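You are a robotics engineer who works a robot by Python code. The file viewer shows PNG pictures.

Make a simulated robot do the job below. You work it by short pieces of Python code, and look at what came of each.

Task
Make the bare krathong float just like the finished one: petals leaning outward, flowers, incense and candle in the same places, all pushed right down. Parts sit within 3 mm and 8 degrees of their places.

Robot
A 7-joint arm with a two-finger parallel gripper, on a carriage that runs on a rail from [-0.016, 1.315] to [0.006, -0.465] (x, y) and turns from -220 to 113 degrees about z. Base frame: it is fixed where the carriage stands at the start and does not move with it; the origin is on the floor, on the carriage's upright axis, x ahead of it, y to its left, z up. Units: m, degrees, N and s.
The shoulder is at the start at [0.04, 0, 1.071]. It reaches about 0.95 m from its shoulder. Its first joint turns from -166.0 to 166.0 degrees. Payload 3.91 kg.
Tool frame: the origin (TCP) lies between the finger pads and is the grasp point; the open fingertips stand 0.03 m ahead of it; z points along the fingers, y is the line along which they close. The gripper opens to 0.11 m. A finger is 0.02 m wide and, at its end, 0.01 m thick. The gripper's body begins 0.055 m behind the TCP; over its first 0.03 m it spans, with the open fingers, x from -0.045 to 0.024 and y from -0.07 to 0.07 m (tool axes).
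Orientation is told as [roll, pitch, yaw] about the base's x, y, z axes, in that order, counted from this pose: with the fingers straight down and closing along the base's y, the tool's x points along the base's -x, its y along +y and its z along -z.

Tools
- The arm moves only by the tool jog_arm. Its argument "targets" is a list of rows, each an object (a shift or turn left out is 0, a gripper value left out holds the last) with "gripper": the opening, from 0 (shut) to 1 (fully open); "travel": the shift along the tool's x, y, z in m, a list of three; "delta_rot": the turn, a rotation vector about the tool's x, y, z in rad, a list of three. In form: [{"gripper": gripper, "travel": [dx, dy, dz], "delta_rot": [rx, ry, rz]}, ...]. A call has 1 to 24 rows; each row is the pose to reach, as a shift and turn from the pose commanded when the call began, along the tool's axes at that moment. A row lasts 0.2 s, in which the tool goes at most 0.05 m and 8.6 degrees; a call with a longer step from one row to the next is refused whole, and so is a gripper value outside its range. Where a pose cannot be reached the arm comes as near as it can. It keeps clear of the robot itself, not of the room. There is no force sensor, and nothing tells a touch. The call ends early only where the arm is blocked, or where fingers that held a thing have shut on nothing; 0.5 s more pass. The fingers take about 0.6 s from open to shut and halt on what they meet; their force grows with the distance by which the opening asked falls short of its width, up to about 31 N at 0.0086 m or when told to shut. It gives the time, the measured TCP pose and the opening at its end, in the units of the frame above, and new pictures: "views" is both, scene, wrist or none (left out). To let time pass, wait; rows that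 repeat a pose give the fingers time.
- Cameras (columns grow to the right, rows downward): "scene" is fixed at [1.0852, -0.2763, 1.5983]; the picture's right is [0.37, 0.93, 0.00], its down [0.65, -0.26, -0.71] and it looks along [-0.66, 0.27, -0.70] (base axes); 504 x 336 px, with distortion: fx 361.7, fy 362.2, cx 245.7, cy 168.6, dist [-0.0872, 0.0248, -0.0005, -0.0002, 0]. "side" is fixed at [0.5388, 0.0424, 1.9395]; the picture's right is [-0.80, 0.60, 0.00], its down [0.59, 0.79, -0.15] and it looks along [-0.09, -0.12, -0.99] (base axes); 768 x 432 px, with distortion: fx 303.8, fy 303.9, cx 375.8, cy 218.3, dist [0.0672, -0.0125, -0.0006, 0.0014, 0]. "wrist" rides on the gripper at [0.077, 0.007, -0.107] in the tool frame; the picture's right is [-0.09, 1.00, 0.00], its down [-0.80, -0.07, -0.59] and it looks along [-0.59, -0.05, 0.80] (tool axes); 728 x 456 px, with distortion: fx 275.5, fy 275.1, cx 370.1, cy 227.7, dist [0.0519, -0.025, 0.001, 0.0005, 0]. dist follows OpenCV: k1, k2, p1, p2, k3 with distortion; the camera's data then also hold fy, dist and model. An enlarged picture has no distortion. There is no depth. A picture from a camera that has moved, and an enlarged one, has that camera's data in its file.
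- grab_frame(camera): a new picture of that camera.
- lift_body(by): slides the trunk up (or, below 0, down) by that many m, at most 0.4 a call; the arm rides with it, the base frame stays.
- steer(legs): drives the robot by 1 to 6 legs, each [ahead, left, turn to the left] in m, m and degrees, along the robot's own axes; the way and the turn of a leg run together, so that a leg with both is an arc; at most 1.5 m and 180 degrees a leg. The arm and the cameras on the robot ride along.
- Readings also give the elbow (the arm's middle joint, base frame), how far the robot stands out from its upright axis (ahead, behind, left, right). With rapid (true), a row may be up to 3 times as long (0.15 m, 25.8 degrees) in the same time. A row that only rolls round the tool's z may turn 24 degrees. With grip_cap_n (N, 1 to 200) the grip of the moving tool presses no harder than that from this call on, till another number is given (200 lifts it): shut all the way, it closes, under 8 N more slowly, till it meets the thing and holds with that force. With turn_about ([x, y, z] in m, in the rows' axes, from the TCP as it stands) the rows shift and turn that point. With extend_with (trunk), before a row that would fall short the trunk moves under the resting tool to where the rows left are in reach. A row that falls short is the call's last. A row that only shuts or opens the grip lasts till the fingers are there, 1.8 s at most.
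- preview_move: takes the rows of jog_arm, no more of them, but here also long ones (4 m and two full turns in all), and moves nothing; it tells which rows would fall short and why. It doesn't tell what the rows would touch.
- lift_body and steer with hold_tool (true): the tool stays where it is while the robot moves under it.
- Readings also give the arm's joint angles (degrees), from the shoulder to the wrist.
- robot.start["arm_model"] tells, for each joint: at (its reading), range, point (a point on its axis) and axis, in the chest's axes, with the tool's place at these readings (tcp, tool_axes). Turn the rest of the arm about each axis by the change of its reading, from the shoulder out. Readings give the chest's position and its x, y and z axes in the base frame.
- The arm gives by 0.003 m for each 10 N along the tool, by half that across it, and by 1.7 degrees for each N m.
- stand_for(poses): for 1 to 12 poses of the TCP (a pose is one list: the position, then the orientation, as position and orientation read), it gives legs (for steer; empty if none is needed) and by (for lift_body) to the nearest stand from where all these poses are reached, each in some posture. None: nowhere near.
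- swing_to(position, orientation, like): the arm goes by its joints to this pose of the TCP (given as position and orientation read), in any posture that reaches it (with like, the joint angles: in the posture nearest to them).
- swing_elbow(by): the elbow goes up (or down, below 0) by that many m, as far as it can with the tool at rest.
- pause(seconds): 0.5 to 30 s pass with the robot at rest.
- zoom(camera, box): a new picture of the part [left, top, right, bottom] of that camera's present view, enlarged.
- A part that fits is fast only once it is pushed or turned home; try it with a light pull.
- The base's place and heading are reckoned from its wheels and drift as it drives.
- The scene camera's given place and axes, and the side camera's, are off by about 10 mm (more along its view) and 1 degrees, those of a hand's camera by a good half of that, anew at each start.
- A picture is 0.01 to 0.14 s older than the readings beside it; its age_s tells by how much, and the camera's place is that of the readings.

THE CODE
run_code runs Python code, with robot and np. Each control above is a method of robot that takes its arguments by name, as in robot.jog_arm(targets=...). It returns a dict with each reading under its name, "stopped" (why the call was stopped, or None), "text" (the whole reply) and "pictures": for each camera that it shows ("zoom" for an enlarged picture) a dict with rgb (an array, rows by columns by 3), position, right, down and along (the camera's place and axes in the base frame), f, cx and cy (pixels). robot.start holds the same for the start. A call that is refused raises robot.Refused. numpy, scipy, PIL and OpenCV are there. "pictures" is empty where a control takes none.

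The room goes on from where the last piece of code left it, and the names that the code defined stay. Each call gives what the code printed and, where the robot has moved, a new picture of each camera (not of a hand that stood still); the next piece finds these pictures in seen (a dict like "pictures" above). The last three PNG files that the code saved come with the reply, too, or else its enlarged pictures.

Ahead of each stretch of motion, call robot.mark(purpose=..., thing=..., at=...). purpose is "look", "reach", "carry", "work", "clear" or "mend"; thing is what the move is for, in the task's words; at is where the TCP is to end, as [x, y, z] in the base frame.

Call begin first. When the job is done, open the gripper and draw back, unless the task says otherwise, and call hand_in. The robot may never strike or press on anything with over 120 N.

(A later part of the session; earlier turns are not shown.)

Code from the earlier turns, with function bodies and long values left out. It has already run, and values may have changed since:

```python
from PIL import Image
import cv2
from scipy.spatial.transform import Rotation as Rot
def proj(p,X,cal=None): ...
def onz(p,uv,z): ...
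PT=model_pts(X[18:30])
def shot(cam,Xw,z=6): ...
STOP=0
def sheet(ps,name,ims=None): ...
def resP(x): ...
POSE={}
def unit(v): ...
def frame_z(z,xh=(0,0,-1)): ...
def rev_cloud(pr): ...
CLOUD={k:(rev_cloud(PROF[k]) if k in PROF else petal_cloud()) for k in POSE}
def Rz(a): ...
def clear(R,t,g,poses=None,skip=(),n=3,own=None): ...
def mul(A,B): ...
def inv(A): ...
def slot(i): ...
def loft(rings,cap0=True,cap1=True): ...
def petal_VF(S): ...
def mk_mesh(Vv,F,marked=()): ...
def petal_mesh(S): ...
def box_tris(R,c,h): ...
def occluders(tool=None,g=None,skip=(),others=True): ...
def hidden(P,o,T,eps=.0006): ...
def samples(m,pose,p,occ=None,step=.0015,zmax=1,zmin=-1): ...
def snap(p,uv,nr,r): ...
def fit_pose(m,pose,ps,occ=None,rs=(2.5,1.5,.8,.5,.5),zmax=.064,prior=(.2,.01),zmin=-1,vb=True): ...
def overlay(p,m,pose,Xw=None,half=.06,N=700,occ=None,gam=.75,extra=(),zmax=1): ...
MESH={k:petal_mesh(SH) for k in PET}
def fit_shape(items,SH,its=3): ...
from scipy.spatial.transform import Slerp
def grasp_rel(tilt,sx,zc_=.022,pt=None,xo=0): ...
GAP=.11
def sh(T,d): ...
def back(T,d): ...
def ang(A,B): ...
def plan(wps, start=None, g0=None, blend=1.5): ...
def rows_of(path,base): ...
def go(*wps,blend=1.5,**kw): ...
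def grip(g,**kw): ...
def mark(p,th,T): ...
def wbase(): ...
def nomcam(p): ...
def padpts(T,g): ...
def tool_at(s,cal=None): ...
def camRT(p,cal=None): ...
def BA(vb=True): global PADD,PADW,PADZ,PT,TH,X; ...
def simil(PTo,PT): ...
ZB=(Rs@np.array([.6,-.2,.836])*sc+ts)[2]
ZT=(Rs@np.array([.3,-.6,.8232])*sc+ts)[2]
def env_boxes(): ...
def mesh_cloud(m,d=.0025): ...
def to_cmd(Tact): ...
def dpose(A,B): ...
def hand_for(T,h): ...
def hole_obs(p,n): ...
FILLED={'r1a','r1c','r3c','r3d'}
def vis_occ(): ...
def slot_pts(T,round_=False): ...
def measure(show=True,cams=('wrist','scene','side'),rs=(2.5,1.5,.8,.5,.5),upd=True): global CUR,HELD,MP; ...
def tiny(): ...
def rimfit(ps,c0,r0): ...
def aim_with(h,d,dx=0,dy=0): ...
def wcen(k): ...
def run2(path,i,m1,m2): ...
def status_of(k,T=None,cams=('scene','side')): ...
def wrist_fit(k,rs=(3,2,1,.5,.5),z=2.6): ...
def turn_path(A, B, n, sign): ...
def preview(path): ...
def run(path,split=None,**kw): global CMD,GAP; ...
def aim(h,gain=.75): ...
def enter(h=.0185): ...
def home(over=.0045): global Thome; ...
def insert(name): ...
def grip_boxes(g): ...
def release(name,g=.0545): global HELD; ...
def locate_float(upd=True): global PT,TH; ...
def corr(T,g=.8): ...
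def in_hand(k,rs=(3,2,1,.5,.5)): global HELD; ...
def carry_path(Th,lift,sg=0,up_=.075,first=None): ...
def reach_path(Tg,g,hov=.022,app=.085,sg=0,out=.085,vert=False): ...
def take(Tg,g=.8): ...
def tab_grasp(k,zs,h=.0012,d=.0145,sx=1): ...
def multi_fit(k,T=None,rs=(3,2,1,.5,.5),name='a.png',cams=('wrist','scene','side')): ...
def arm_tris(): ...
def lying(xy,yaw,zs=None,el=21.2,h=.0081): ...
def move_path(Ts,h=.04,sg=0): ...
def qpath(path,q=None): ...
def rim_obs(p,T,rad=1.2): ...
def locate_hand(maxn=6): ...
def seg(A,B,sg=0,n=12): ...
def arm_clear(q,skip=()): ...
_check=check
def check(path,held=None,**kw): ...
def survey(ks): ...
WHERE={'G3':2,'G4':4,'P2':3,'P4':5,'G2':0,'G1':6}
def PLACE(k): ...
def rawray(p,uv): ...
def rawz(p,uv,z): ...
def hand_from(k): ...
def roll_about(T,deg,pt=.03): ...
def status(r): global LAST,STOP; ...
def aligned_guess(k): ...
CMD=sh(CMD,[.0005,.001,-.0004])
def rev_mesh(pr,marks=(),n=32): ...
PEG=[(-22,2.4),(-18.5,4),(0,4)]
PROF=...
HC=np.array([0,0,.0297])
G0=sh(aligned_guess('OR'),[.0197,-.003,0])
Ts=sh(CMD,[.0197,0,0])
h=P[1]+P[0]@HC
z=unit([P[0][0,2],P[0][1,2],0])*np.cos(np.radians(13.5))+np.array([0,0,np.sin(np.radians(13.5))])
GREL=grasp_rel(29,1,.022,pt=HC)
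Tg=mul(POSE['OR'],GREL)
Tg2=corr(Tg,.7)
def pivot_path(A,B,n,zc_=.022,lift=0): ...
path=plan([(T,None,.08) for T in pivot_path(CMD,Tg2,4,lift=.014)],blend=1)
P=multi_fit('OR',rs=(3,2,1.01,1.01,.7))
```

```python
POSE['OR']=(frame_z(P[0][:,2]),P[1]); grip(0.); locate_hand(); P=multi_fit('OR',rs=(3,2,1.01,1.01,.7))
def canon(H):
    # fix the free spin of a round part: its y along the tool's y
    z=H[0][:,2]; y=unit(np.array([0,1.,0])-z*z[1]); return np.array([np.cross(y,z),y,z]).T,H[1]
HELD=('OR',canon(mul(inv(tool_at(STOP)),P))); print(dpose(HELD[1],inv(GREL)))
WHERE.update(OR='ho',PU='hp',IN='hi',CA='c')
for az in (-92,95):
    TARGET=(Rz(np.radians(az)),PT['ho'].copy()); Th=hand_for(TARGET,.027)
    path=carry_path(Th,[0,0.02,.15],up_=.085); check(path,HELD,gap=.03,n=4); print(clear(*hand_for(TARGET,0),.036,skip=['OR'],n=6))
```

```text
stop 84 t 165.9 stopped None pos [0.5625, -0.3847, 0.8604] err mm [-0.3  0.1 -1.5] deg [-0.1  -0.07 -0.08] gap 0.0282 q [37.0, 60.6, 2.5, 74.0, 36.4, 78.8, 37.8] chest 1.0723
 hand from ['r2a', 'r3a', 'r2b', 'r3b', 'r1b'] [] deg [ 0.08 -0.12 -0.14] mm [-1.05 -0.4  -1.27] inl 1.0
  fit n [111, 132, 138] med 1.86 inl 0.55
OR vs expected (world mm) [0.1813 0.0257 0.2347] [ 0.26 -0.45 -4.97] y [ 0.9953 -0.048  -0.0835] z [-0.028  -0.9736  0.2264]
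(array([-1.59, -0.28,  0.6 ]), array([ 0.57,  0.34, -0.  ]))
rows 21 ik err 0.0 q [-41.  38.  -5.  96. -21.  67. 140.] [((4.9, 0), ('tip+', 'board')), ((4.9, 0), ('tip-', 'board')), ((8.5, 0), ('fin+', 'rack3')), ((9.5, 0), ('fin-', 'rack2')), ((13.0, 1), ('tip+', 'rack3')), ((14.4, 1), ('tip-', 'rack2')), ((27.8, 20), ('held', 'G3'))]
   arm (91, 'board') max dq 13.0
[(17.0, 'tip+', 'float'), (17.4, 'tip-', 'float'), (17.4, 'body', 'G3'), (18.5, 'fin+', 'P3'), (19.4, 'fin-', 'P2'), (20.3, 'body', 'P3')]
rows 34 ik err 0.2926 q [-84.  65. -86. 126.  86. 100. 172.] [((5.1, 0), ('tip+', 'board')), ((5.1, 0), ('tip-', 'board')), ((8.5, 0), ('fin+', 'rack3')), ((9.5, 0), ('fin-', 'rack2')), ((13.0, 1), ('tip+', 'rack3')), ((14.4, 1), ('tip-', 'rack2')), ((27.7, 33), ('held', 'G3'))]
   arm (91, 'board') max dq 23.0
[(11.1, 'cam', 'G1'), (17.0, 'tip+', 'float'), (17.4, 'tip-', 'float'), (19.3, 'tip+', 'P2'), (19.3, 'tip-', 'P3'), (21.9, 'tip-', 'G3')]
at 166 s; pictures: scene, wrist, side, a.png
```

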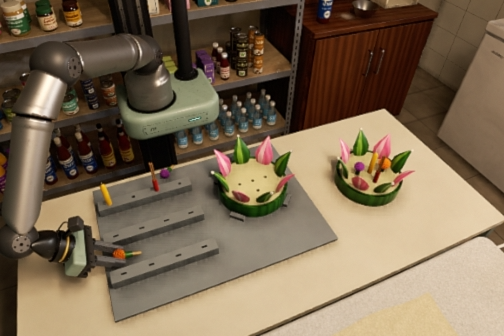

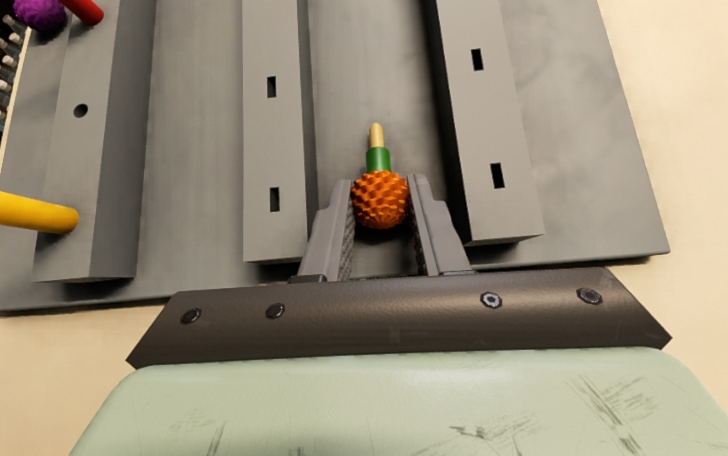

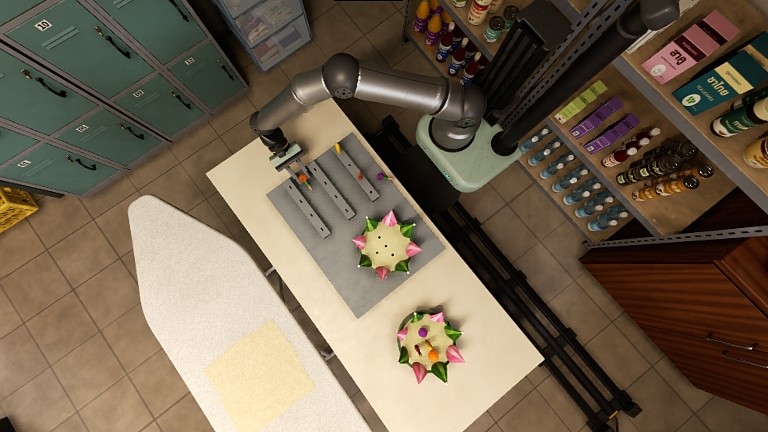

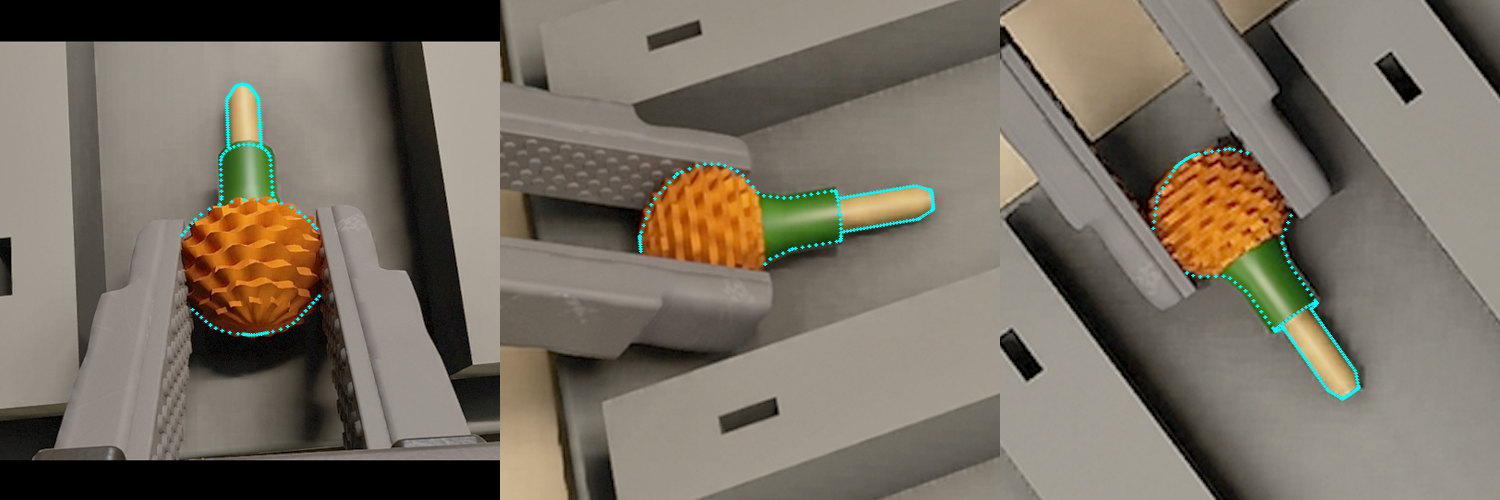

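```python
_fit=fit_pose
def fit_pose(m,pose,ps,occ=None,**kw):
    if len(m['V'])>100: kw.setdefault('prior',(np.array([.1,.1,.0003]),.01))
    return _fit(m,pose,ps,occ,**kw)
TARGET=(Rz(np.radians(-92)),PT['ho'].copy()); Th=hand_for(TARGET,.027)
path=carry_path(Th,[0,0.02,.15],up_=.085); preview(path)
mark('carry','orange flower',hand_for(TARGET,0)); run(path); MESH['OR']['skipz']=(.016,1); locate_hand(); measure()
```

```text
every row is in reach
stop 85 t 170.4 stopped None pos [0.4732, 0.0591, 0.9457] err mm [-1.8  0.5 -1.8] deg [-0.27 -0.04  0.01] gap 0.0282 q [-40.5, 38.0, -4.9, 96.2, -21.1, 67.0, 140.3] chest 1.0723
 hand from ['hi'] [44, 48] deg [-0.24  0.   -0.09] mm [-1.6   0.07  0.47] inl 0.98
  fit n [84, 84, 65] med 0.9 inl 0.78
 in-hand change (array([-0.09,  0.17, -1.03]), array([-0.98, -2.82,  0.  ]))
 base vs target (array([ 0.09, -1.44, 26.48]), array([-0.98, -3.06, -0.09])) tip [ 1.27 -1.82  4.51]
at 170 s; pictures: scene, wrist, side, a.png
```

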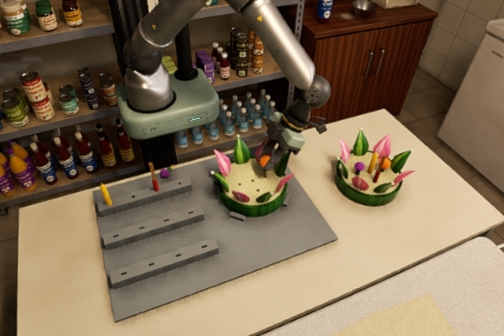

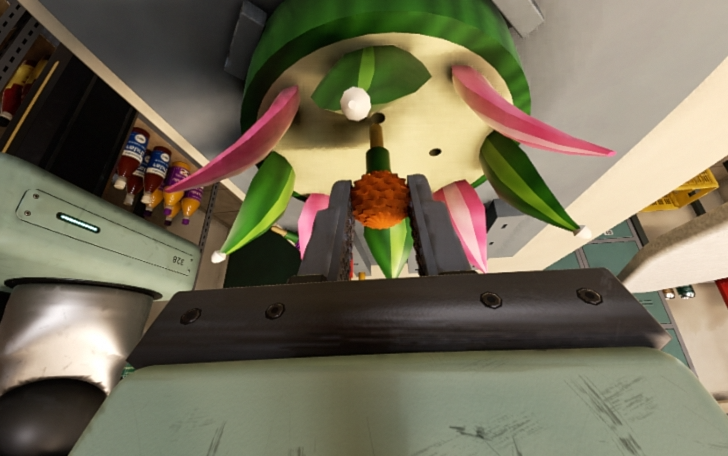

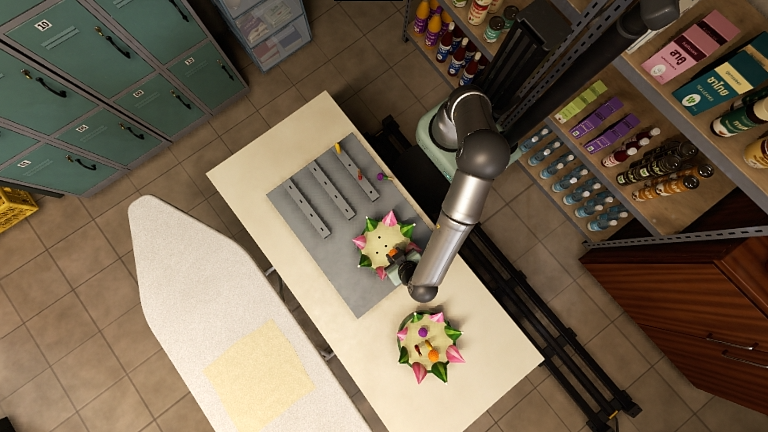

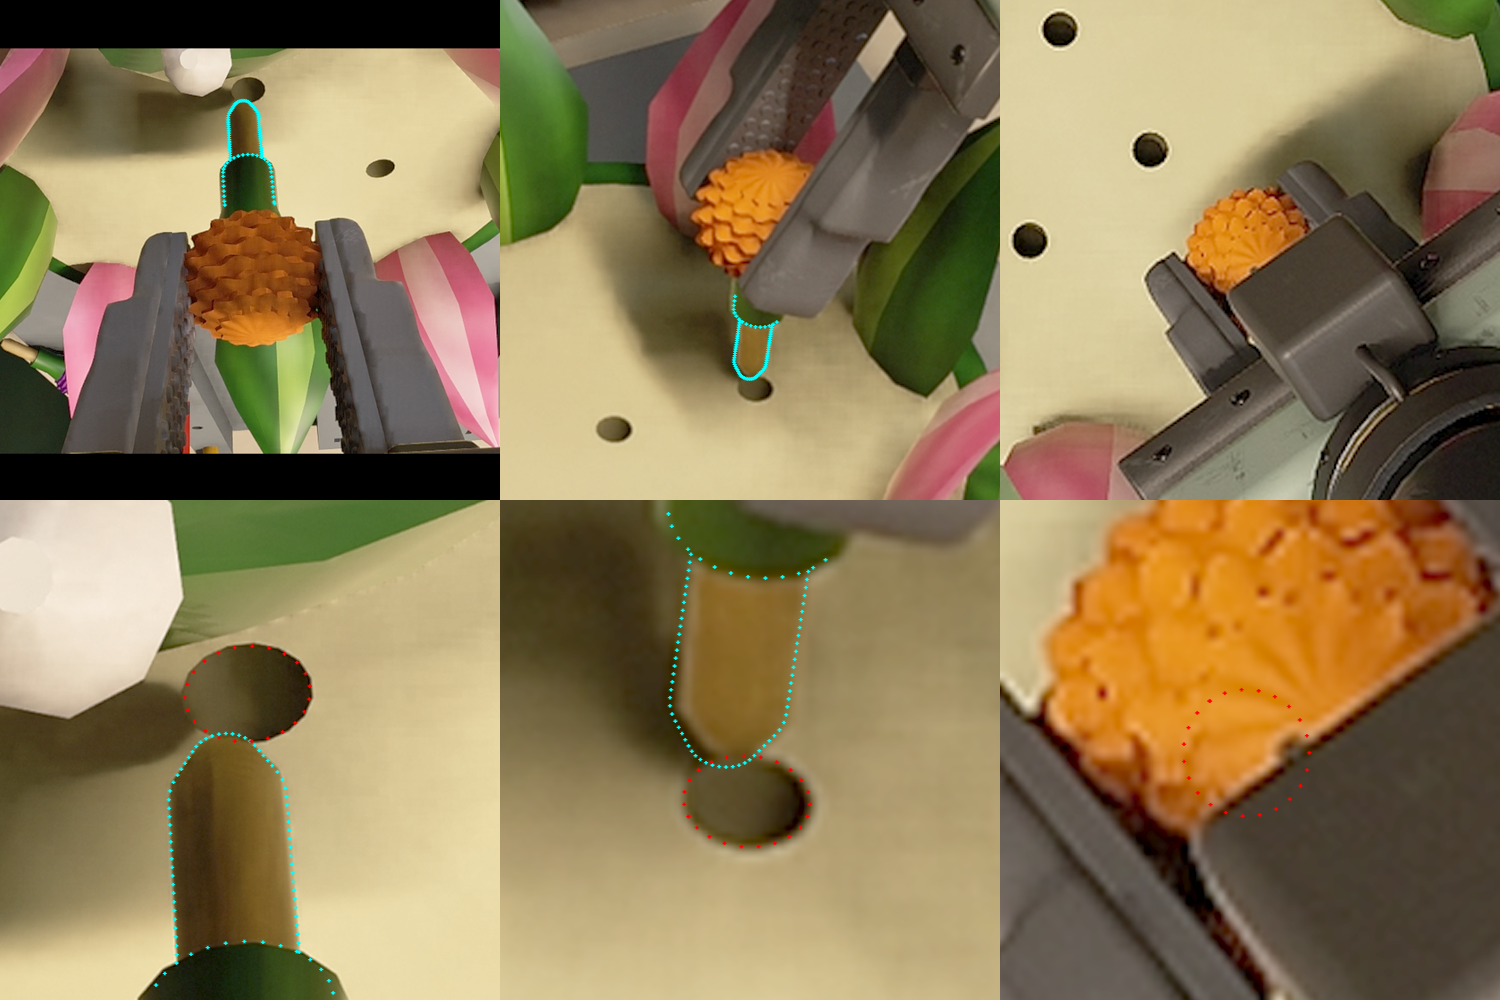

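```python
import inspect
print(MESH['OR'].keys(), MESH['OR'].get('skipz'))
print(PROF)
H_save=HELD
for rr in (6.0,6.4,6.8):
  for sk in (True,False):
    pr=[(-22, 2.4), (-18.5, 4), (0, 4), (0, rr), (11, rr), (17, 7.7), (21, 13.8), (25, 16.4), (29.5, 17.2), (35, 15.9), (41, 10.5), (44.5, 3)]
    old=MESH['OR']; m=rev_mesh(pr,[3])
    if sk and 'skipz' in old: m['skipz']=old['skipz']
    MESH['OR']=m; print(rr,sk); measure(show=(rr==6.4 and not sk),upd=False); MESH['OR']=old
```

```text
dict_keys(['V', 'F', 'E', 'T', 'marked', 'skipz']) (0.016, 1)
{'OR': [(-22, 2.4), (-18.5, 4), (0, 4), (0, 6), (11, 6), (17, 7.7), (21, 13.8), (25, 16.4), (29.5, 17.2), (35, 15.9), (41, 10.5), (44.5, 3)], 'PU': [(-22, 2.4), (-18.5, 4), (0, 4), (0, 6), (11, 6), (18, 7.7), (22, 12), (25, 13.8), (29, 14.2), (34, 12.7), (39, 8), (41.3, 3)], 'CA': [(-22, 2.4), (-18.5, 4), (0, 4), (0, 7), (68, 7), (72, 5), (74.5, 1.5)], 'IN': [(-22, 2.4), (-18.5, 4), (0, 4), (0, 6.05), (40, 6.05), (40, 4.5), (100, 4.5)]}
6.0 True
  fit n [82, 85, 69] med 0.92 inl 0.72
 in-hand change (array([-0.04, -0.01,  0.08]), array([ 0.08,  0.26, -0.  ]))
 base vs target (array([ 0.05, -1.45, 26.55]), array([-0.9 , -2.8 , -0.09])) tip [ 1.12 -1.8   4.58]
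6.0 False
  fit n [101, 69, 90, 18] med 1.09 inl 0.69
 in-hand change (array([0.17, 0.05, 0.7 ]), array([-0.28,  1.93,  0.  ]))
 base vs target (array([ 0.23, -1.38, 27.19]), array([-1.26, -1.12, -0.11])) tip [ 0.66 -1.86  5.2 ]
6.4 True
  fit n [89, 85, 75] med 1.09 inl 0.72
 in-hand change (array([-0.12,  0.07,  0.49]), array([-0.32,  0.73,  0.  ]))
 base vs target (array([-0.05, -1.36, 26.96]), array([-1.3 , -2.32, -0.1 ])) tip [ 0.84 -1.86  4.99]
6.4 False
  fit n [109, 86, 103, 15] med 1.22 inl 0.67
 in-hand change (array([-0.14,  0.07,  0.55]), array([-0.31,  0.8 ,  0.  ]))
 base vs target (array([-0.07, -1.36, 27.02]), array([-1.29, -2.25, -0.1 ])) tip [ 0.79 -1.86  5.05]
6.8 True
  fit n [91, 84, 74] med 0.74 inl 0.82
 in-hand change (array([ 0.1 , -0.05,  0.62]), array([ 0.21,  1.61, -0.  ]))
 base vs target (array([ 0.16, -1.48, 27.11]), array([-0.77, -1.45, -0.1 ])) tip [ 0.72 -1.78  5.12]
6.8 False
  fit n [116, 85, 93, 16] med 0.9 inl 0.75
 in-hand change (array([ 0.12, -0.03,  0.62]), array([ 0.12,  1.74, -0.  ]))
 base vs target (array([ 0.19, -1.46, 27.11]), array([-0.86, -1.31, -0.1 ])) tip [ 0.69 -1.79  5.12]
at 170 s; pictures: a.png
```

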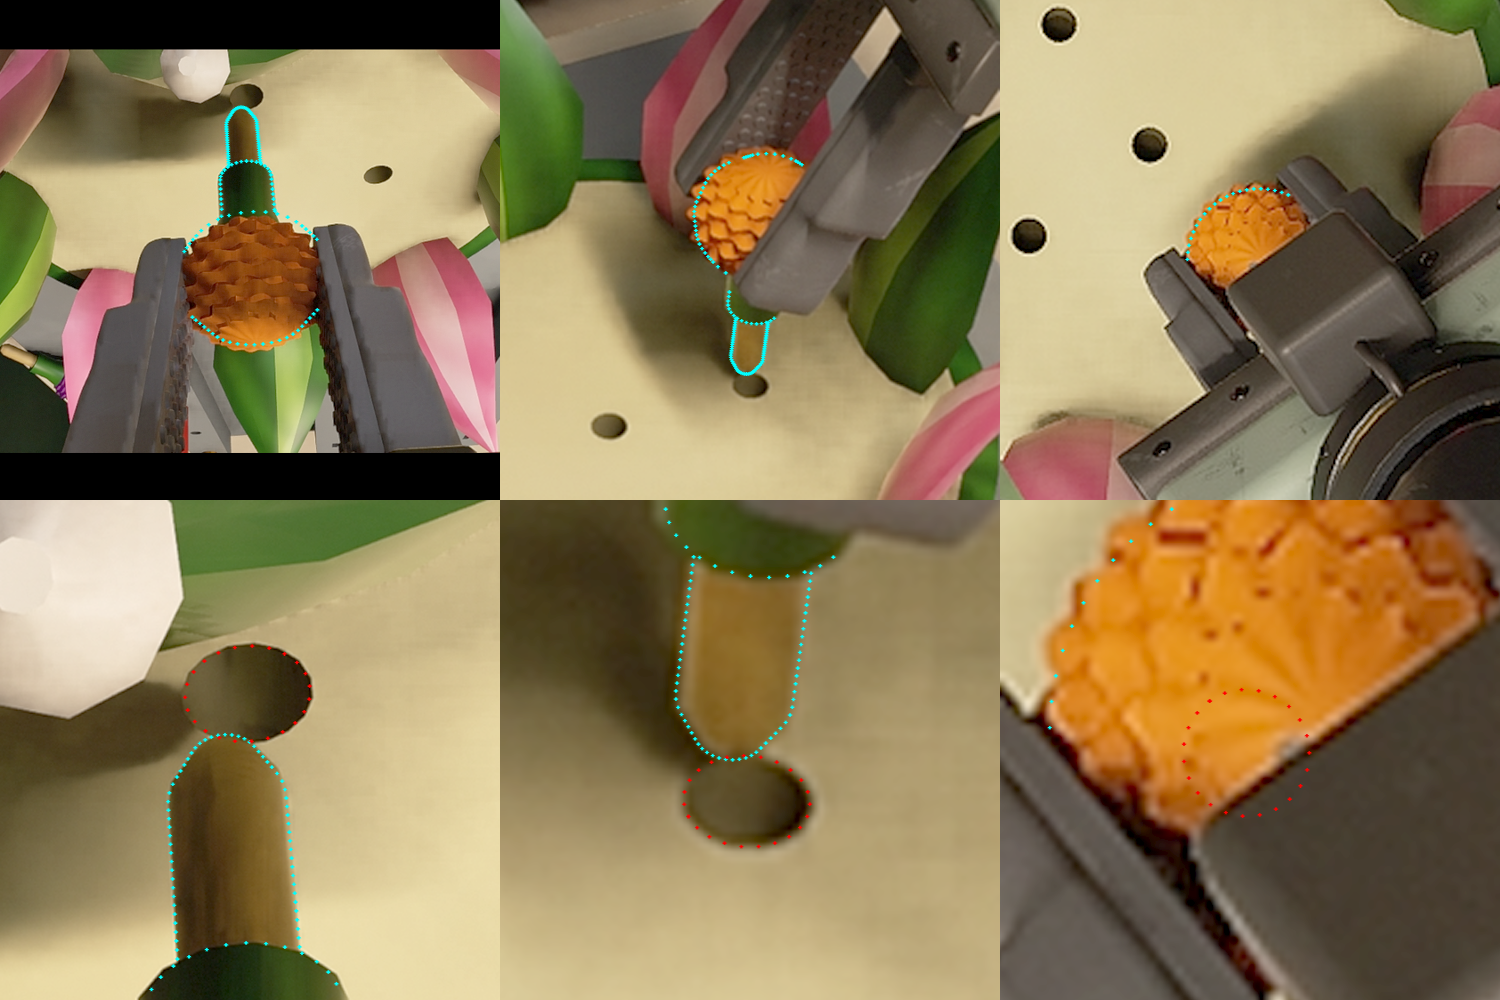

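```python
for k in ('OR','PU'):
    pr=list(PROF[k]); pr[3]=(0,6.8); pr[4]=(11,6.8); PROF[k]=pr; MESH[k]=rev_mesh(pr,[3]); MESH[k]['skipz']=(.016,1)
measure(show=False)
HELD=(HELD[0],canon(HELD[1]))
print(dpose(aim(0.027),CMD))
insert('orange flower')
```

```text
fit n [93, 85, 75] med 0.78 inl 0.83
 in-hand change (array([ 0.12, -0.05,  0.6 ]), array([ 0.22,  1.68, -0.  ]))
 base vs target (array([ 0.18, -1.48, 27.09]), array([-0.76, -1.38, -0.1 ])) tip [ 0.71 -1.78  5.1 ]
(array([-1.03,  0.54,  0.42]), array([-0.71,  1.38,  0.29]))
stop 86 t 171.4 stopped None pos [0.4744, 0.0604, 0.9386] err mm [-1.1  2.9 -0.5] deg [-0.34  0.2   0.01] gap 0.0282 q [-40.1, 38.2, -4.9, 96.8, -20.8, 64.9, 140.4] chest 1.0723
 hand from ['hi'] [45, 48] deg [-0.37  0.36 -0.13] mm [-0.39  0.27  0.28] inl 0.94
  fit n [58, 55, 53] med 0.94 inl 0.8
 in-hand change (array([ 0.06, -0.08, -0.01]), array([-0.38, -0.5 ,  0.  ]))
 base vs target (array([ 0.05,  0.54, 18.32]), array([-0.73, -0.64, -0.04])) tip [ 0.3   0.26 -3.68]
stop 87 t 172.4 stopped None pos [0.474, 0.0573, 0.9219] err mm [-0.5  0.4  4. ] deg [-0.18  0.21 -0.26] gap 0.0282 q [-40.3, 39.4, -5.3, 98.2, -21.1, 61.4, 141.7] chest 1.0725
 hand from [] [41, 48] deg [-0.13  0.19 -0.01] mm [-0.7  -0.58  3.05] inl 1.0
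  fit n [3, 3, 13] med 0.45 inl 0.96
 in-hand change (array([1.7 , 5.05, 5.17]), array([ 2.36,  3.92, -0.02]))
 base vs target (array([2.52, 5.05, 4.92]), array([2.52, 4.16, 0.11])) tip [  0.92   6.01 -17.  ]
at 172 s; pictures: scene, wrist, side, a.png
```

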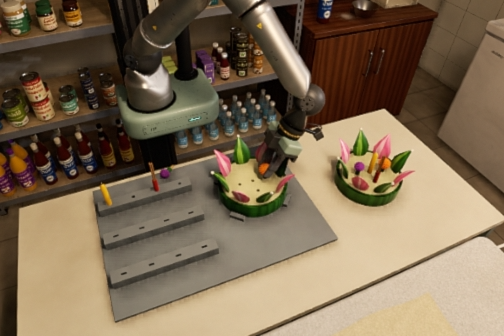

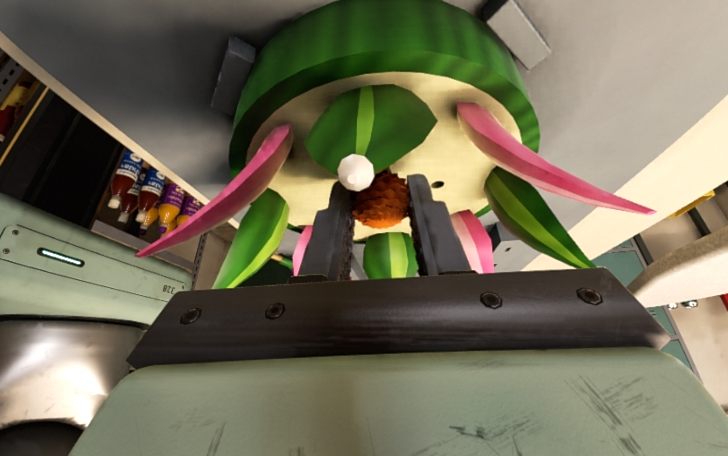

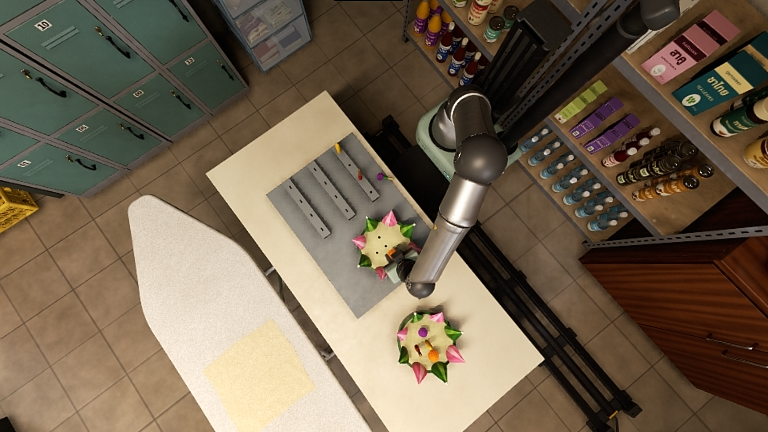

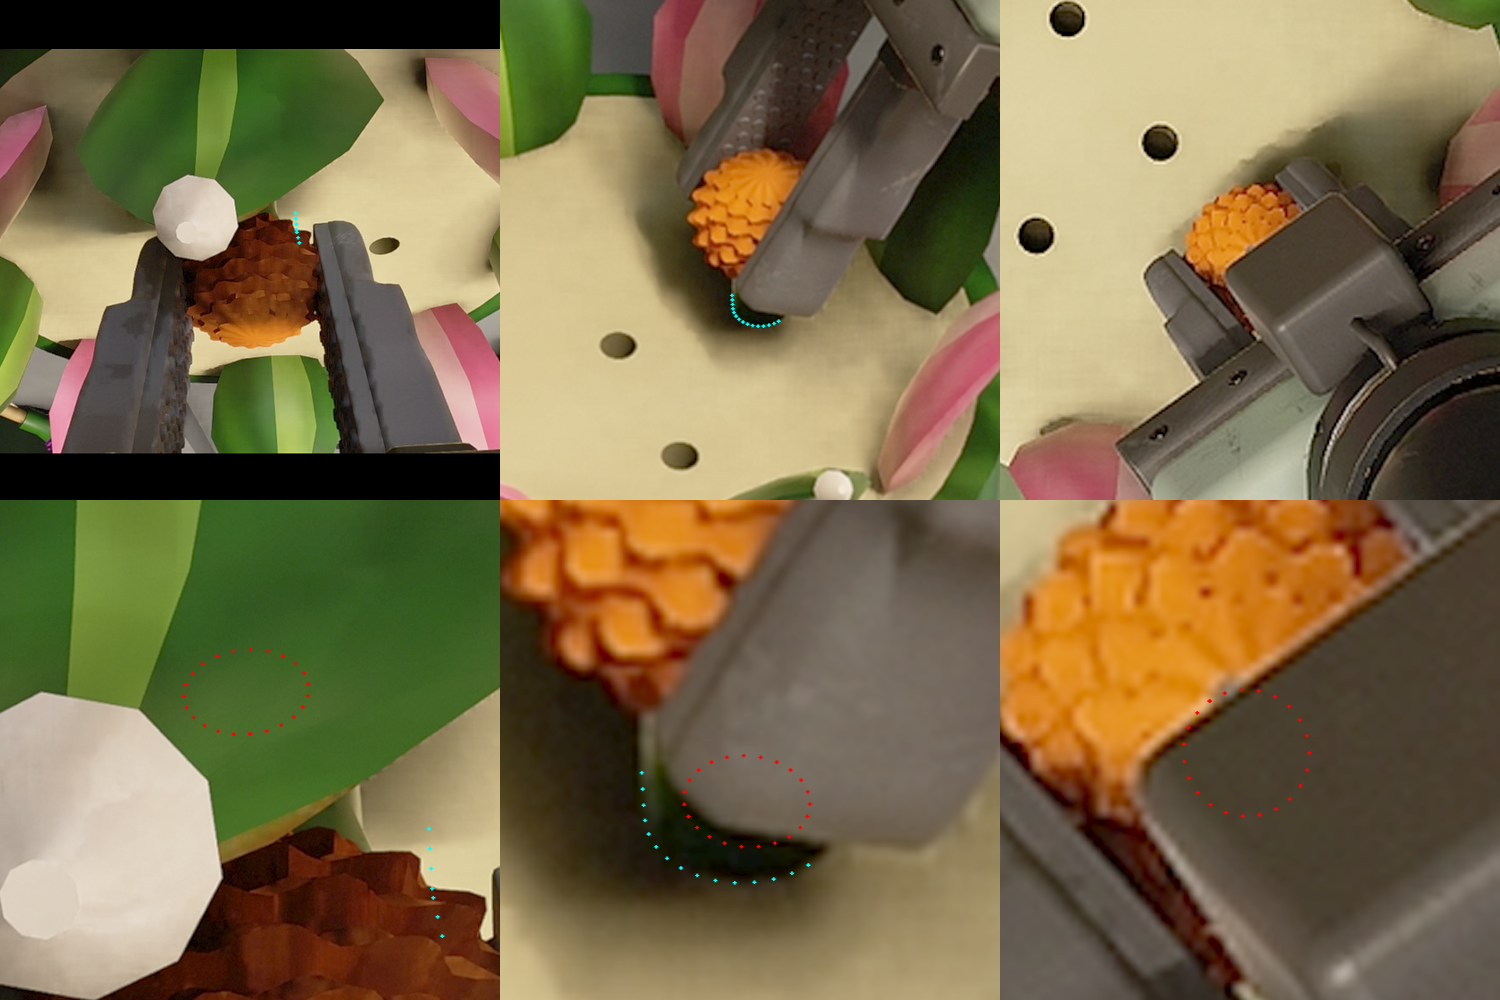

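```python
POSE['OR']=TARGET; FILLED.add('ho')
for g in (.036,.04,.044): print(g, clear(*tool_at(STOP),g,skip=['OR'],n=4))
print(WHERE, PT['hi'], PT['hp'], PT['c'], PT['r1c'], PT['r1a'])
P=multi_fit('IN',cams=('scene','side'))
print(POSE['IN'])
```

```text
0.036 [(17.2, 'tip-', 'float'), (17.7, 'tip+', 'float'), (19.8, 'fin-', 'P2'), (21.1, 'fin+', 'P3')]
0.04 [(17.1, 'tip-', 'float'), (17.8, 'tip+', 'float'), (18.4, 'fin-', 'P2'), (19.8, 'fin+', 'P3')]
0.044 [(17.1, 'fin-', 'P2'), (17.1, 'tip-', 'float'), (17.8, 'tip+', 'float'), (18.5, 'fin+', 'P3')]
{'G3': 2, 'G4': 4, 'P2': 3, 'P4': 5, 'G2': 0, 'G1': 6, 'P3': 1, 'P1': 7, 'OR': 'ho', 'PU': 'hp', 'IN': 'hi', 'CA': 'c'} [0.5116 0.011  0.8722] [ 0.4734 -0.0267  0.8722] [0.4737 0.0113 0.8722] [ 0.3978 -0.2401  0.8582] [ 0.3991 -0.368   0.8582]
  fit n [62, 72] med 0.66 inl 0.76
IN vs expected (world mm) [0.3593 0.1813 0.0051] [-0.1   0.18  0.  ] y [ 0.052   0.9986 -0.0023] z [0.005 0.002 1.   ]
(array([[ 0.9986,  0.052 ,  0.0018],
       [-0.052 ,  0.9986,  0.0005],
       [-0.0017, -0.0006,  1.    ]]), array([ 0.3979, -0.2401,  0.8582]))
at 172 s; pictures: a.png
```

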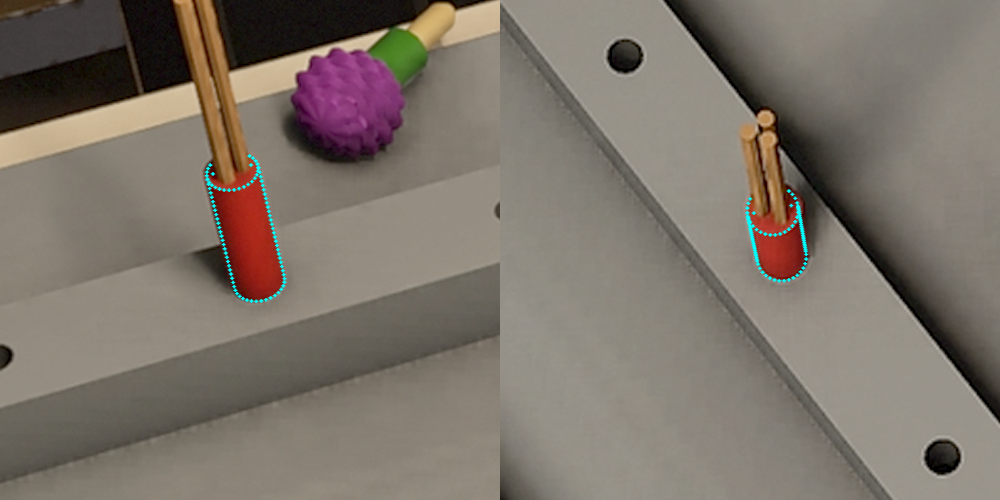

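```python
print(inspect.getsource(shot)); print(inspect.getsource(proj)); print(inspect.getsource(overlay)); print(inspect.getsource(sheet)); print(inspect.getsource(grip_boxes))
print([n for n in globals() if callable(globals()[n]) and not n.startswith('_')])
c=np.array([.558,.343,.92])
a=shot('side',c); b=shot('scene',c); c2=PT['r1c']+[0,0,.07]; d=shot('side',c2); e=shot('scene',c2)
REF=[a,b,d,e]
for i,p in enumerate(REF): print(p['rgb'].shape)
Image.fromarray(np.hstack([a['rgb'],d['rgb']])).save('a.png'); Image.fromarray(np.hstack([b['rgb'],e['rgb']])).save('b.png')
```

```text
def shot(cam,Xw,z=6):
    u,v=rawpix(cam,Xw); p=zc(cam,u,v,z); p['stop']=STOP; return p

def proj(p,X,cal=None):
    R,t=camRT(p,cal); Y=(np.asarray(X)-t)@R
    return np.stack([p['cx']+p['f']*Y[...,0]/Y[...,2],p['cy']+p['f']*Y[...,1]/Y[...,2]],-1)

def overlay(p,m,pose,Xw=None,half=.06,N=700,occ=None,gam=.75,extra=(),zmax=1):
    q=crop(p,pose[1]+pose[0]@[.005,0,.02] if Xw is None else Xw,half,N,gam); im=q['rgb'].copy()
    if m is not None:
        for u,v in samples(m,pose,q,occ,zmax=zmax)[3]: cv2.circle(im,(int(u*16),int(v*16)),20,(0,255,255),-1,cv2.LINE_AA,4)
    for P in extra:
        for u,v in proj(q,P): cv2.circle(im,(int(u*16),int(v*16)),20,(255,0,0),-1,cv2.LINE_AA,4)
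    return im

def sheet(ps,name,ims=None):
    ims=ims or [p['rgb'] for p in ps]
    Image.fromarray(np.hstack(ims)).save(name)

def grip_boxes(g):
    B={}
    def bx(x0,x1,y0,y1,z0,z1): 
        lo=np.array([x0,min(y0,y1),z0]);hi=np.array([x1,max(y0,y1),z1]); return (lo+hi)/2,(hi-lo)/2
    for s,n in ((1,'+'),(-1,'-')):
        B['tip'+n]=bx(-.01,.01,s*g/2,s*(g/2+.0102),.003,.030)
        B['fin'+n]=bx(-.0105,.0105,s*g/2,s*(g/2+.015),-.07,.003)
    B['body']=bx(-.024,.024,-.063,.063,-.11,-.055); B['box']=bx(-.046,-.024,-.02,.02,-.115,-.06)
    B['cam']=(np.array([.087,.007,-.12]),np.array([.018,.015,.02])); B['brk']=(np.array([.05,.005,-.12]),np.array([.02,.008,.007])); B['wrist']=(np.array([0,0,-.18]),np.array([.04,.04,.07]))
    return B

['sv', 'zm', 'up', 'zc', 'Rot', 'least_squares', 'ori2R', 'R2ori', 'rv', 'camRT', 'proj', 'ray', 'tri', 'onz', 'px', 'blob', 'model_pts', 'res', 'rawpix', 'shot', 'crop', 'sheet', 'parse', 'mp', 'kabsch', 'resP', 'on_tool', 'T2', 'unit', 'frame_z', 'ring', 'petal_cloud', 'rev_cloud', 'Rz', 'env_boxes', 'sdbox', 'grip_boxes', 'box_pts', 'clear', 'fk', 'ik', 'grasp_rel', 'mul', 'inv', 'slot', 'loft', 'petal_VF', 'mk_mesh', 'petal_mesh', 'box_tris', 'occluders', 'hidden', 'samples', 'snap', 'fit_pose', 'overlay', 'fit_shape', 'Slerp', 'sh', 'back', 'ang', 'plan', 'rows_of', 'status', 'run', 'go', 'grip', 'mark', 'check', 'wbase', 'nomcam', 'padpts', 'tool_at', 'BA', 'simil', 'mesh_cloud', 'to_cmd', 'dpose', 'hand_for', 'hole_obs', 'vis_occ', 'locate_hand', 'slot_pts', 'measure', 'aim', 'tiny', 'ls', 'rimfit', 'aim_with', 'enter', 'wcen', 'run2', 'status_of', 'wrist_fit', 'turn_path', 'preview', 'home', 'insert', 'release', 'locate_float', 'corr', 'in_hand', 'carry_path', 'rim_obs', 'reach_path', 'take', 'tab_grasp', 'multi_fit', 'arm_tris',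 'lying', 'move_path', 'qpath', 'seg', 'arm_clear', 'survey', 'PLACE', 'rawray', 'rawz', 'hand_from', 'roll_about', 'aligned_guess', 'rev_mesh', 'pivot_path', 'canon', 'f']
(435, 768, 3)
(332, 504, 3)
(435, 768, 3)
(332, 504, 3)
at 172 s; pictures: a.png, b.png
```

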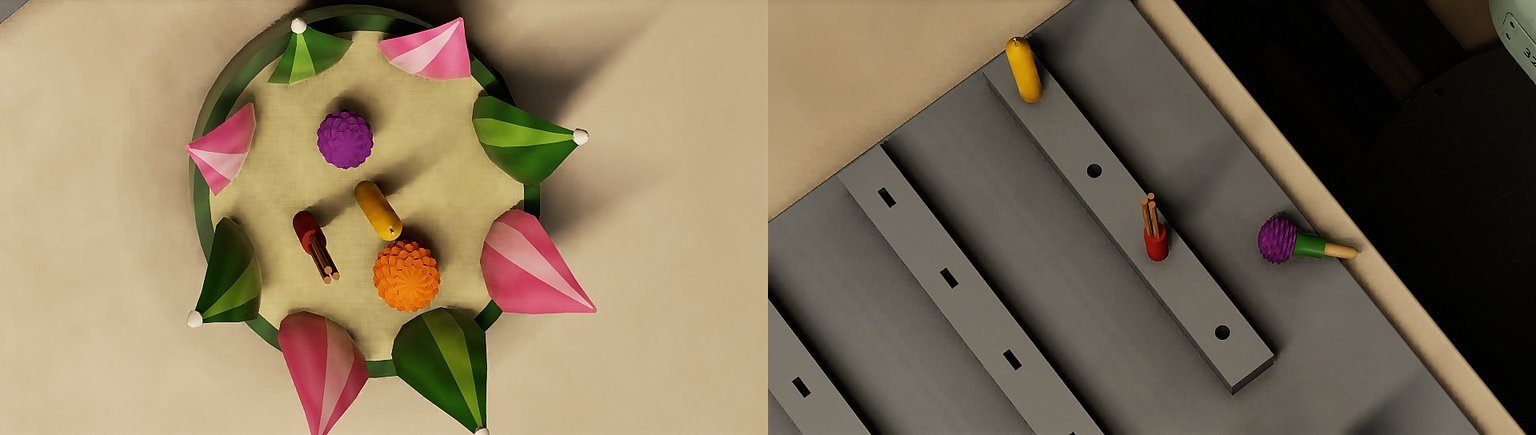

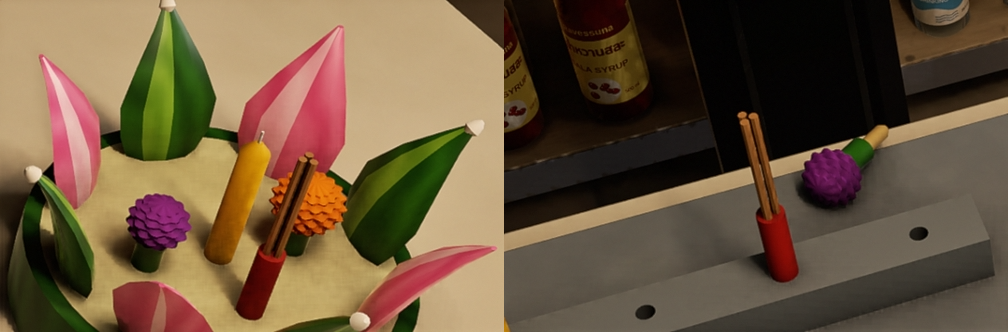

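```python
def big(p,u,v,h=20,s=16):
    im=p['rgb'][v-h:v+h,u-h:u+h]; return cv2.resize(im,None,fx=s,fy=s,interpolation=cv2.INTER_CUBIC)
Image.fromarray(np.hstack([big(REF[0],331,274),big(REF[2],383,200)])).save('a.png')
```

```text
at 172 s; pictures: a.png
```

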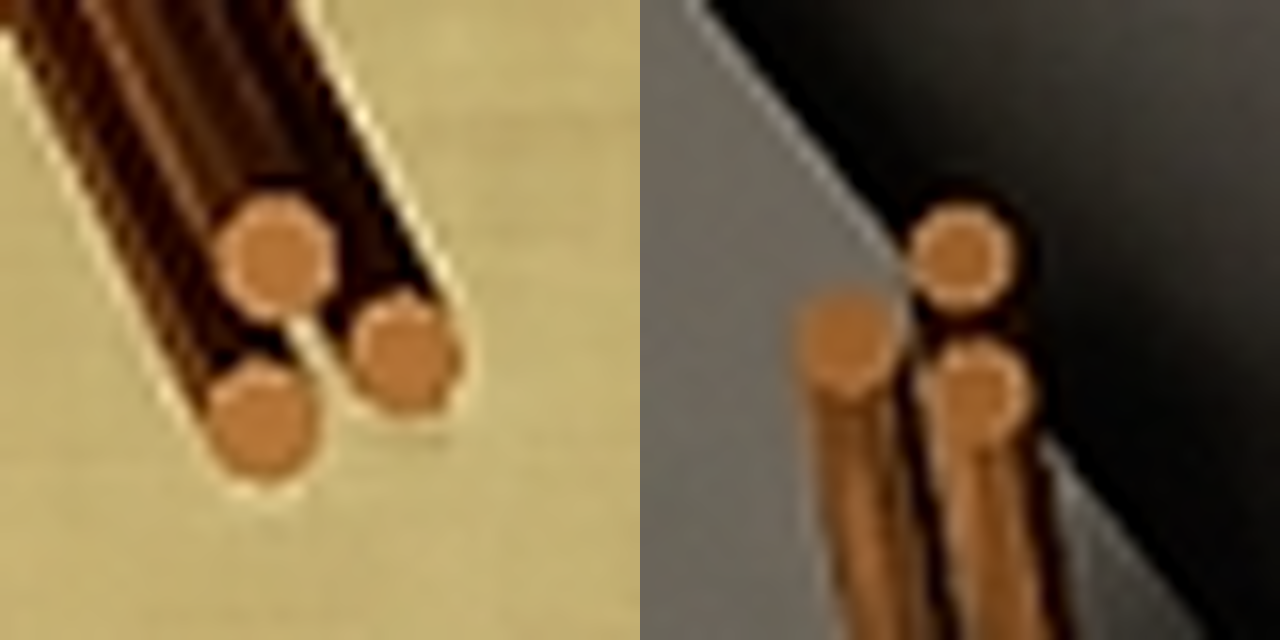

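```python
def tips(p,u,v,pts,z):
    W=np.array([onz(p,(u-20+(a+.5)/16-.5,v-20+(b+.5)/16-.5),z) for a,b in pts]); c=W.mean(0); d=W-c
    an=np.arctan2(d[:,1],d[:,0]); print(c,np.linalg.norm(d,axis=1)*1000,np.degrees(an)); return c,np.degrees(np.angle(np.exp(3j*an).sum()))/3
zf=.8722-(ZB-ZT)
cF,aF=tips(REF[0],331,274,[(276,255),(262,422),(406,353)],zf+.1)
cR,aR=tips(REF[2],383,200,[(961-640,256),(846-640,343),(977-640,394)],.8582+.1)
can=onz(REF[0],(364,190),zf); inc=onz(REF[0],(302,219),zf); pu=onz(REF[0],(345,139),zf+.03); orr=onz(REF[0],(407,275),zf+.03)
print(can,inc,pu,orr)
yawF=np.degrees(np.arctan2(*(orr-pu)[1::-1]))-90; print('finished yaw',yawF,np.degrees(np.arctan2(*(cF-can)[1::-1])),'sticks rel',aF-yawF)
yawB=np.degrees(np.arctan2(*(PT['hi']-PT['c'])[1::-1])); print('bare yaw',yawB,'rack sticks',aR,'turn needed',(yawB+aF-yawF-aR+60)%120-60)
yaw=lambda R: np.degrees(np.arctan2(R[1,0],R[0,0]))
print('cam azimuth now',yaw(CMD[0]))
```

```text
[0.5954 0.335  0.9593] [2.848  2.8701 2.8523] [-103.4664   16.6915  136.9975]
[ 0.3978 -0.24    0.9582] [2.9069 2.8588 2.8281] [-149.8234  -28.563    89.9583]
[0.5583 0.3417 0.8593] [0.5951 0.3329 0.8593] [0.5496 0.3066 0.8893] [0.5666 0.381  0.8893]
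finished yaw -12.85394927303976 -10.279709077062504 sticks rel 29.594814341669412
bare yaw -0.4040466213989761 rack sticks -29.476103727846233 turn needed 58.666871448116666
cam azimuth now 87.64863552549873
at 172 s; pictures: none, as the robot has not moved
```

```python
k='IN'; A1=76.; A2=A1+58.7
GREL=grasp_rel(0,1,0,pt=[0,0,.052])
POSE['IN']=(Rz(np.radians(A1-180)),np.array([.3979,-.2400,.8582]))
Tg=mul(POSE['IN'],GREL); print(yaw(Tg[0]),Tg[1])
Tp=mul((Rz(np.radians(A2-180)),PT['hi']),GREL)
print(clear(*Tg,.03,own='IN',n=4)); print(clear(*Tp,.026,skip=['IN'],n=4))
G0=GAP; GAP=.042; path=reach_path(Tg,.03,hov=.022,app=.105); GAP=G0
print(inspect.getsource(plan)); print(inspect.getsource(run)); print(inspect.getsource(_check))
check(path); preview(path); print(len(path))
```

```text
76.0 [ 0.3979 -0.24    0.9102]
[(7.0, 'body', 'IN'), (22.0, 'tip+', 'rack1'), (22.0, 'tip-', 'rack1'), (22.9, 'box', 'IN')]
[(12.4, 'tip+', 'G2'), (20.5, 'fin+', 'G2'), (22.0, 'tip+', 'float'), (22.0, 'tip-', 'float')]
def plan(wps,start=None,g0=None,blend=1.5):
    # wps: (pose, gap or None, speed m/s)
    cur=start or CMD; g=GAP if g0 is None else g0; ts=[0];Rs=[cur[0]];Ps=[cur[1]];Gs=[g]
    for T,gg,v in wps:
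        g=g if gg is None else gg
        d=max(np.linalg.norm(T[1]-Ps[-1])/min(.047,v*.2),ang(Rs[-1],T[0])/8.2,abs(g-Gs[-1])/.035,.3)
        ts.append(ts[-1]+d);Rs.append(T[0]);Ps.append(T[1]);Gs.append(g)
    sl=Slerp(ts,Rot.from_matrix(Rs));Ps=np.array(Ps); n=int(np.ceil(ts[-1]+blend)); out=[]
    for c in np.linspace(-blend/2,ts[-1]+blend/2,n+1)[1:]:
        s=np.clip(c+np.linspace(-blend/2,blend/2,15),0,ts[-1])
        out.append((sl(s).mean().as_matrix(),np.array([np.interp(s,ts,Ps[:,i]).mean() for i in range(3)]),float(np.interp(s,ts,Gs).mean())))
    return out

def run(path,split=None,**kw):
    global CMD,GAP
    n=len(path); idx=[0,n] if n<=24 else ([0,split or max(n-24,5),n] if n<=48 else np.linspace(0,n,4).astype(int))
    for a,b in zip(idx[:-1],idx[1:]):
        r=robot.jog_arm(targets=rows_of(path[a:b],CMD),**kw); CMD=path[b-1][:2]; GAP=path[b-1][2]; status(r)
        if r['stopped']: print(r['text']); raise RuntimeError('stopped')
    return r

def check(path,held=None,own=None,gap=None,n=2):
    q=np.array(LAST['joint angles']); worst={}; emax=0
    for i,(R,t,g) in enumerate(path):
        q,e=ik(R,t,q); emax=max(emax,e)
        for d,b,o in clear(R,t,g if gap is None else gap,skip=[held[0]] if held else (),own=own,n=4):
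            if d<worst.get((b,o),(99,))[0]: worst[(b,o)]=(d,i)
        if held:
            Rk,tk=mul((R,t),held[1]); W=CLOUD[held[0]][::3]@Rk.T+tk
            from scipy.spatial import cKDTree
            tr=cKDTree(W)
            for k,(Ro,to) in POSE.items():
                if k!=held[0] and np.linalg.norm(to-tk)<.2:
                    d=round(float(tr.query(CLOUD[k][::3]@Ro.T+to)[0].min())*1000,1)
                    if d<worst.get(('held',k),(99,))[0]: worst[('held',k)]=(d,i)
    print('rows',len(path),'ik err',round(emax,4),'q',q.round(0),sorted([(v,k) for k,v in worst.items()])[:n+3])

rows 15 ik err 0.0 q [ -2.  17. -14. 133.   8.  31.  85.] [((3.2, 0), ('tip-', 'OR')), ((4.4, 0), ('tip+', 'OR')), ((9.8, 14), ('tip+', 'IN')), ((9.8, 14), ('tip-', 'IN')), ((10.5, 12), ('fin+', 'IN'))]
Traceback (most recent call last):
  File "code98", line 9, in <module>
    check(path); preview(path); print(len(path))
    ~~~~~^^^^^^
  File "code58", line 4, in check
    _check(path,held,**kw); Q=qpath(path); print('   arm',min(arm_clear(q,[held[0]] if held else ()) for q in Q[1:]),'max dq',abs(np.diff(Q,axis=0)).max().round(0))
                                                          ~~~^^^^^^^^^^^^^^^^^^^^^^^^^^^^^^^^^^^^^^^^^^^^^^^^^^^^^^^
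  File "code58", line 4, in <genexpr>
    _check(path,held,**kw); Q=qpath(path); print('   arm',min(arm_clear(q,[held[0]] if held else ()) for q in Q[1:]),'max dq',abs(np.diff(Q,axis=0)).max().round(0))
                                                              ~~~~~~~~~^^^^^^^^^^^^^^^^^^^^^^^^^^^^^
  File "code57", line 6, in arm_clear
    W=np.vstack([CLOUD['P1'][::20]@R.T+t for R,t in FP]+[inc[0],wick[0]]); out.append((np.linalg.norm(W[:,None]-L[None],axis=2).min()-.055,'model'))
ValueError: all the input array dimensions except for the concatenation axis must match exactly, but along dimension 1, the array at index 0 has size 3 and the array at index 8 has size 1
at 172 s; pictures: none, as the robot has not moved
```

```python
import types,dis
inc=(cF.copy(),)
def gl(code):
    s={i.argval for i in dis.get_instructions(code) if i.opname=='LOAD_GLOBAL'}
    for c_ in code.co_consts:
        if isinstance(c_,types.CodeType): s|=gl(c_)
    return s
mine={'can','pu','orr','yaw','a','b','c','d','e','f','tips','big','m','pr','old','rr','sk','P','G0','A1','A2','REF','zf','c2','cF','aF','cR','aR','g','Tp','Tg','k'}
USED=set()
for n_,v_ in list(globals().items()):
    if isinstance(v_,types.FunctionType) and v_.__code__.co_filename.startswith('code'):
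        USED|=gl(v_.__code__)
        if gl(v_.__code__)&mine: print(n_,gl(v_.__code__)&mine)
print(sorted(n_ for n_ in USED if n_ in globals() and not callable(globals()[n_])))
check(path); preview(path); print(len(path))
```

```text
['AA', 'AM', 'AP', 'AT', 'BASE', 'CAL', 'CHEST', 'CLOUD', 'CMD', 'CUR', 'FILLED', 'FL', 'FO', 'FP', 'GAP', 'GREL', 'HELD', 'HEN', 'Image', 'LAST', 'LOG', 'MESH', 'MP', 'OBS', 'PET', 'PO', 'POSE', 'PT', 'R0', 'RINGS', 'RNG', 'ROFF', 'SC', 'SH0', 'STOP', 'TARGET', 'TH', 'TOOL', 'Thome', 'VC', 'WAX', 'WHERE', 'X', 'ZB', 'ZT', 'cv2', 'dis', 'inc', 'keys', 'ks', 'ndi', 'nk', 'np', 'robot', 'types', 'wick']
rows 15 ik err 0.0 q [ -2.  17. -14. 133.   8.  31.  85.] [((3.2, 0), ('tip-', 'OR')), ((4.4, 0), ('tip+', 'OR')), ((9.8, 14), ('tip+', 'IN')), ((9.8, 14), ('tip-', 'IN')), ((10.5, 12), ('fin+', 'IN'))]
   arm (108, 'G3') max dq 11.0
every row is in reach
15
at 172 s; pictures: scene, wrist, side
```

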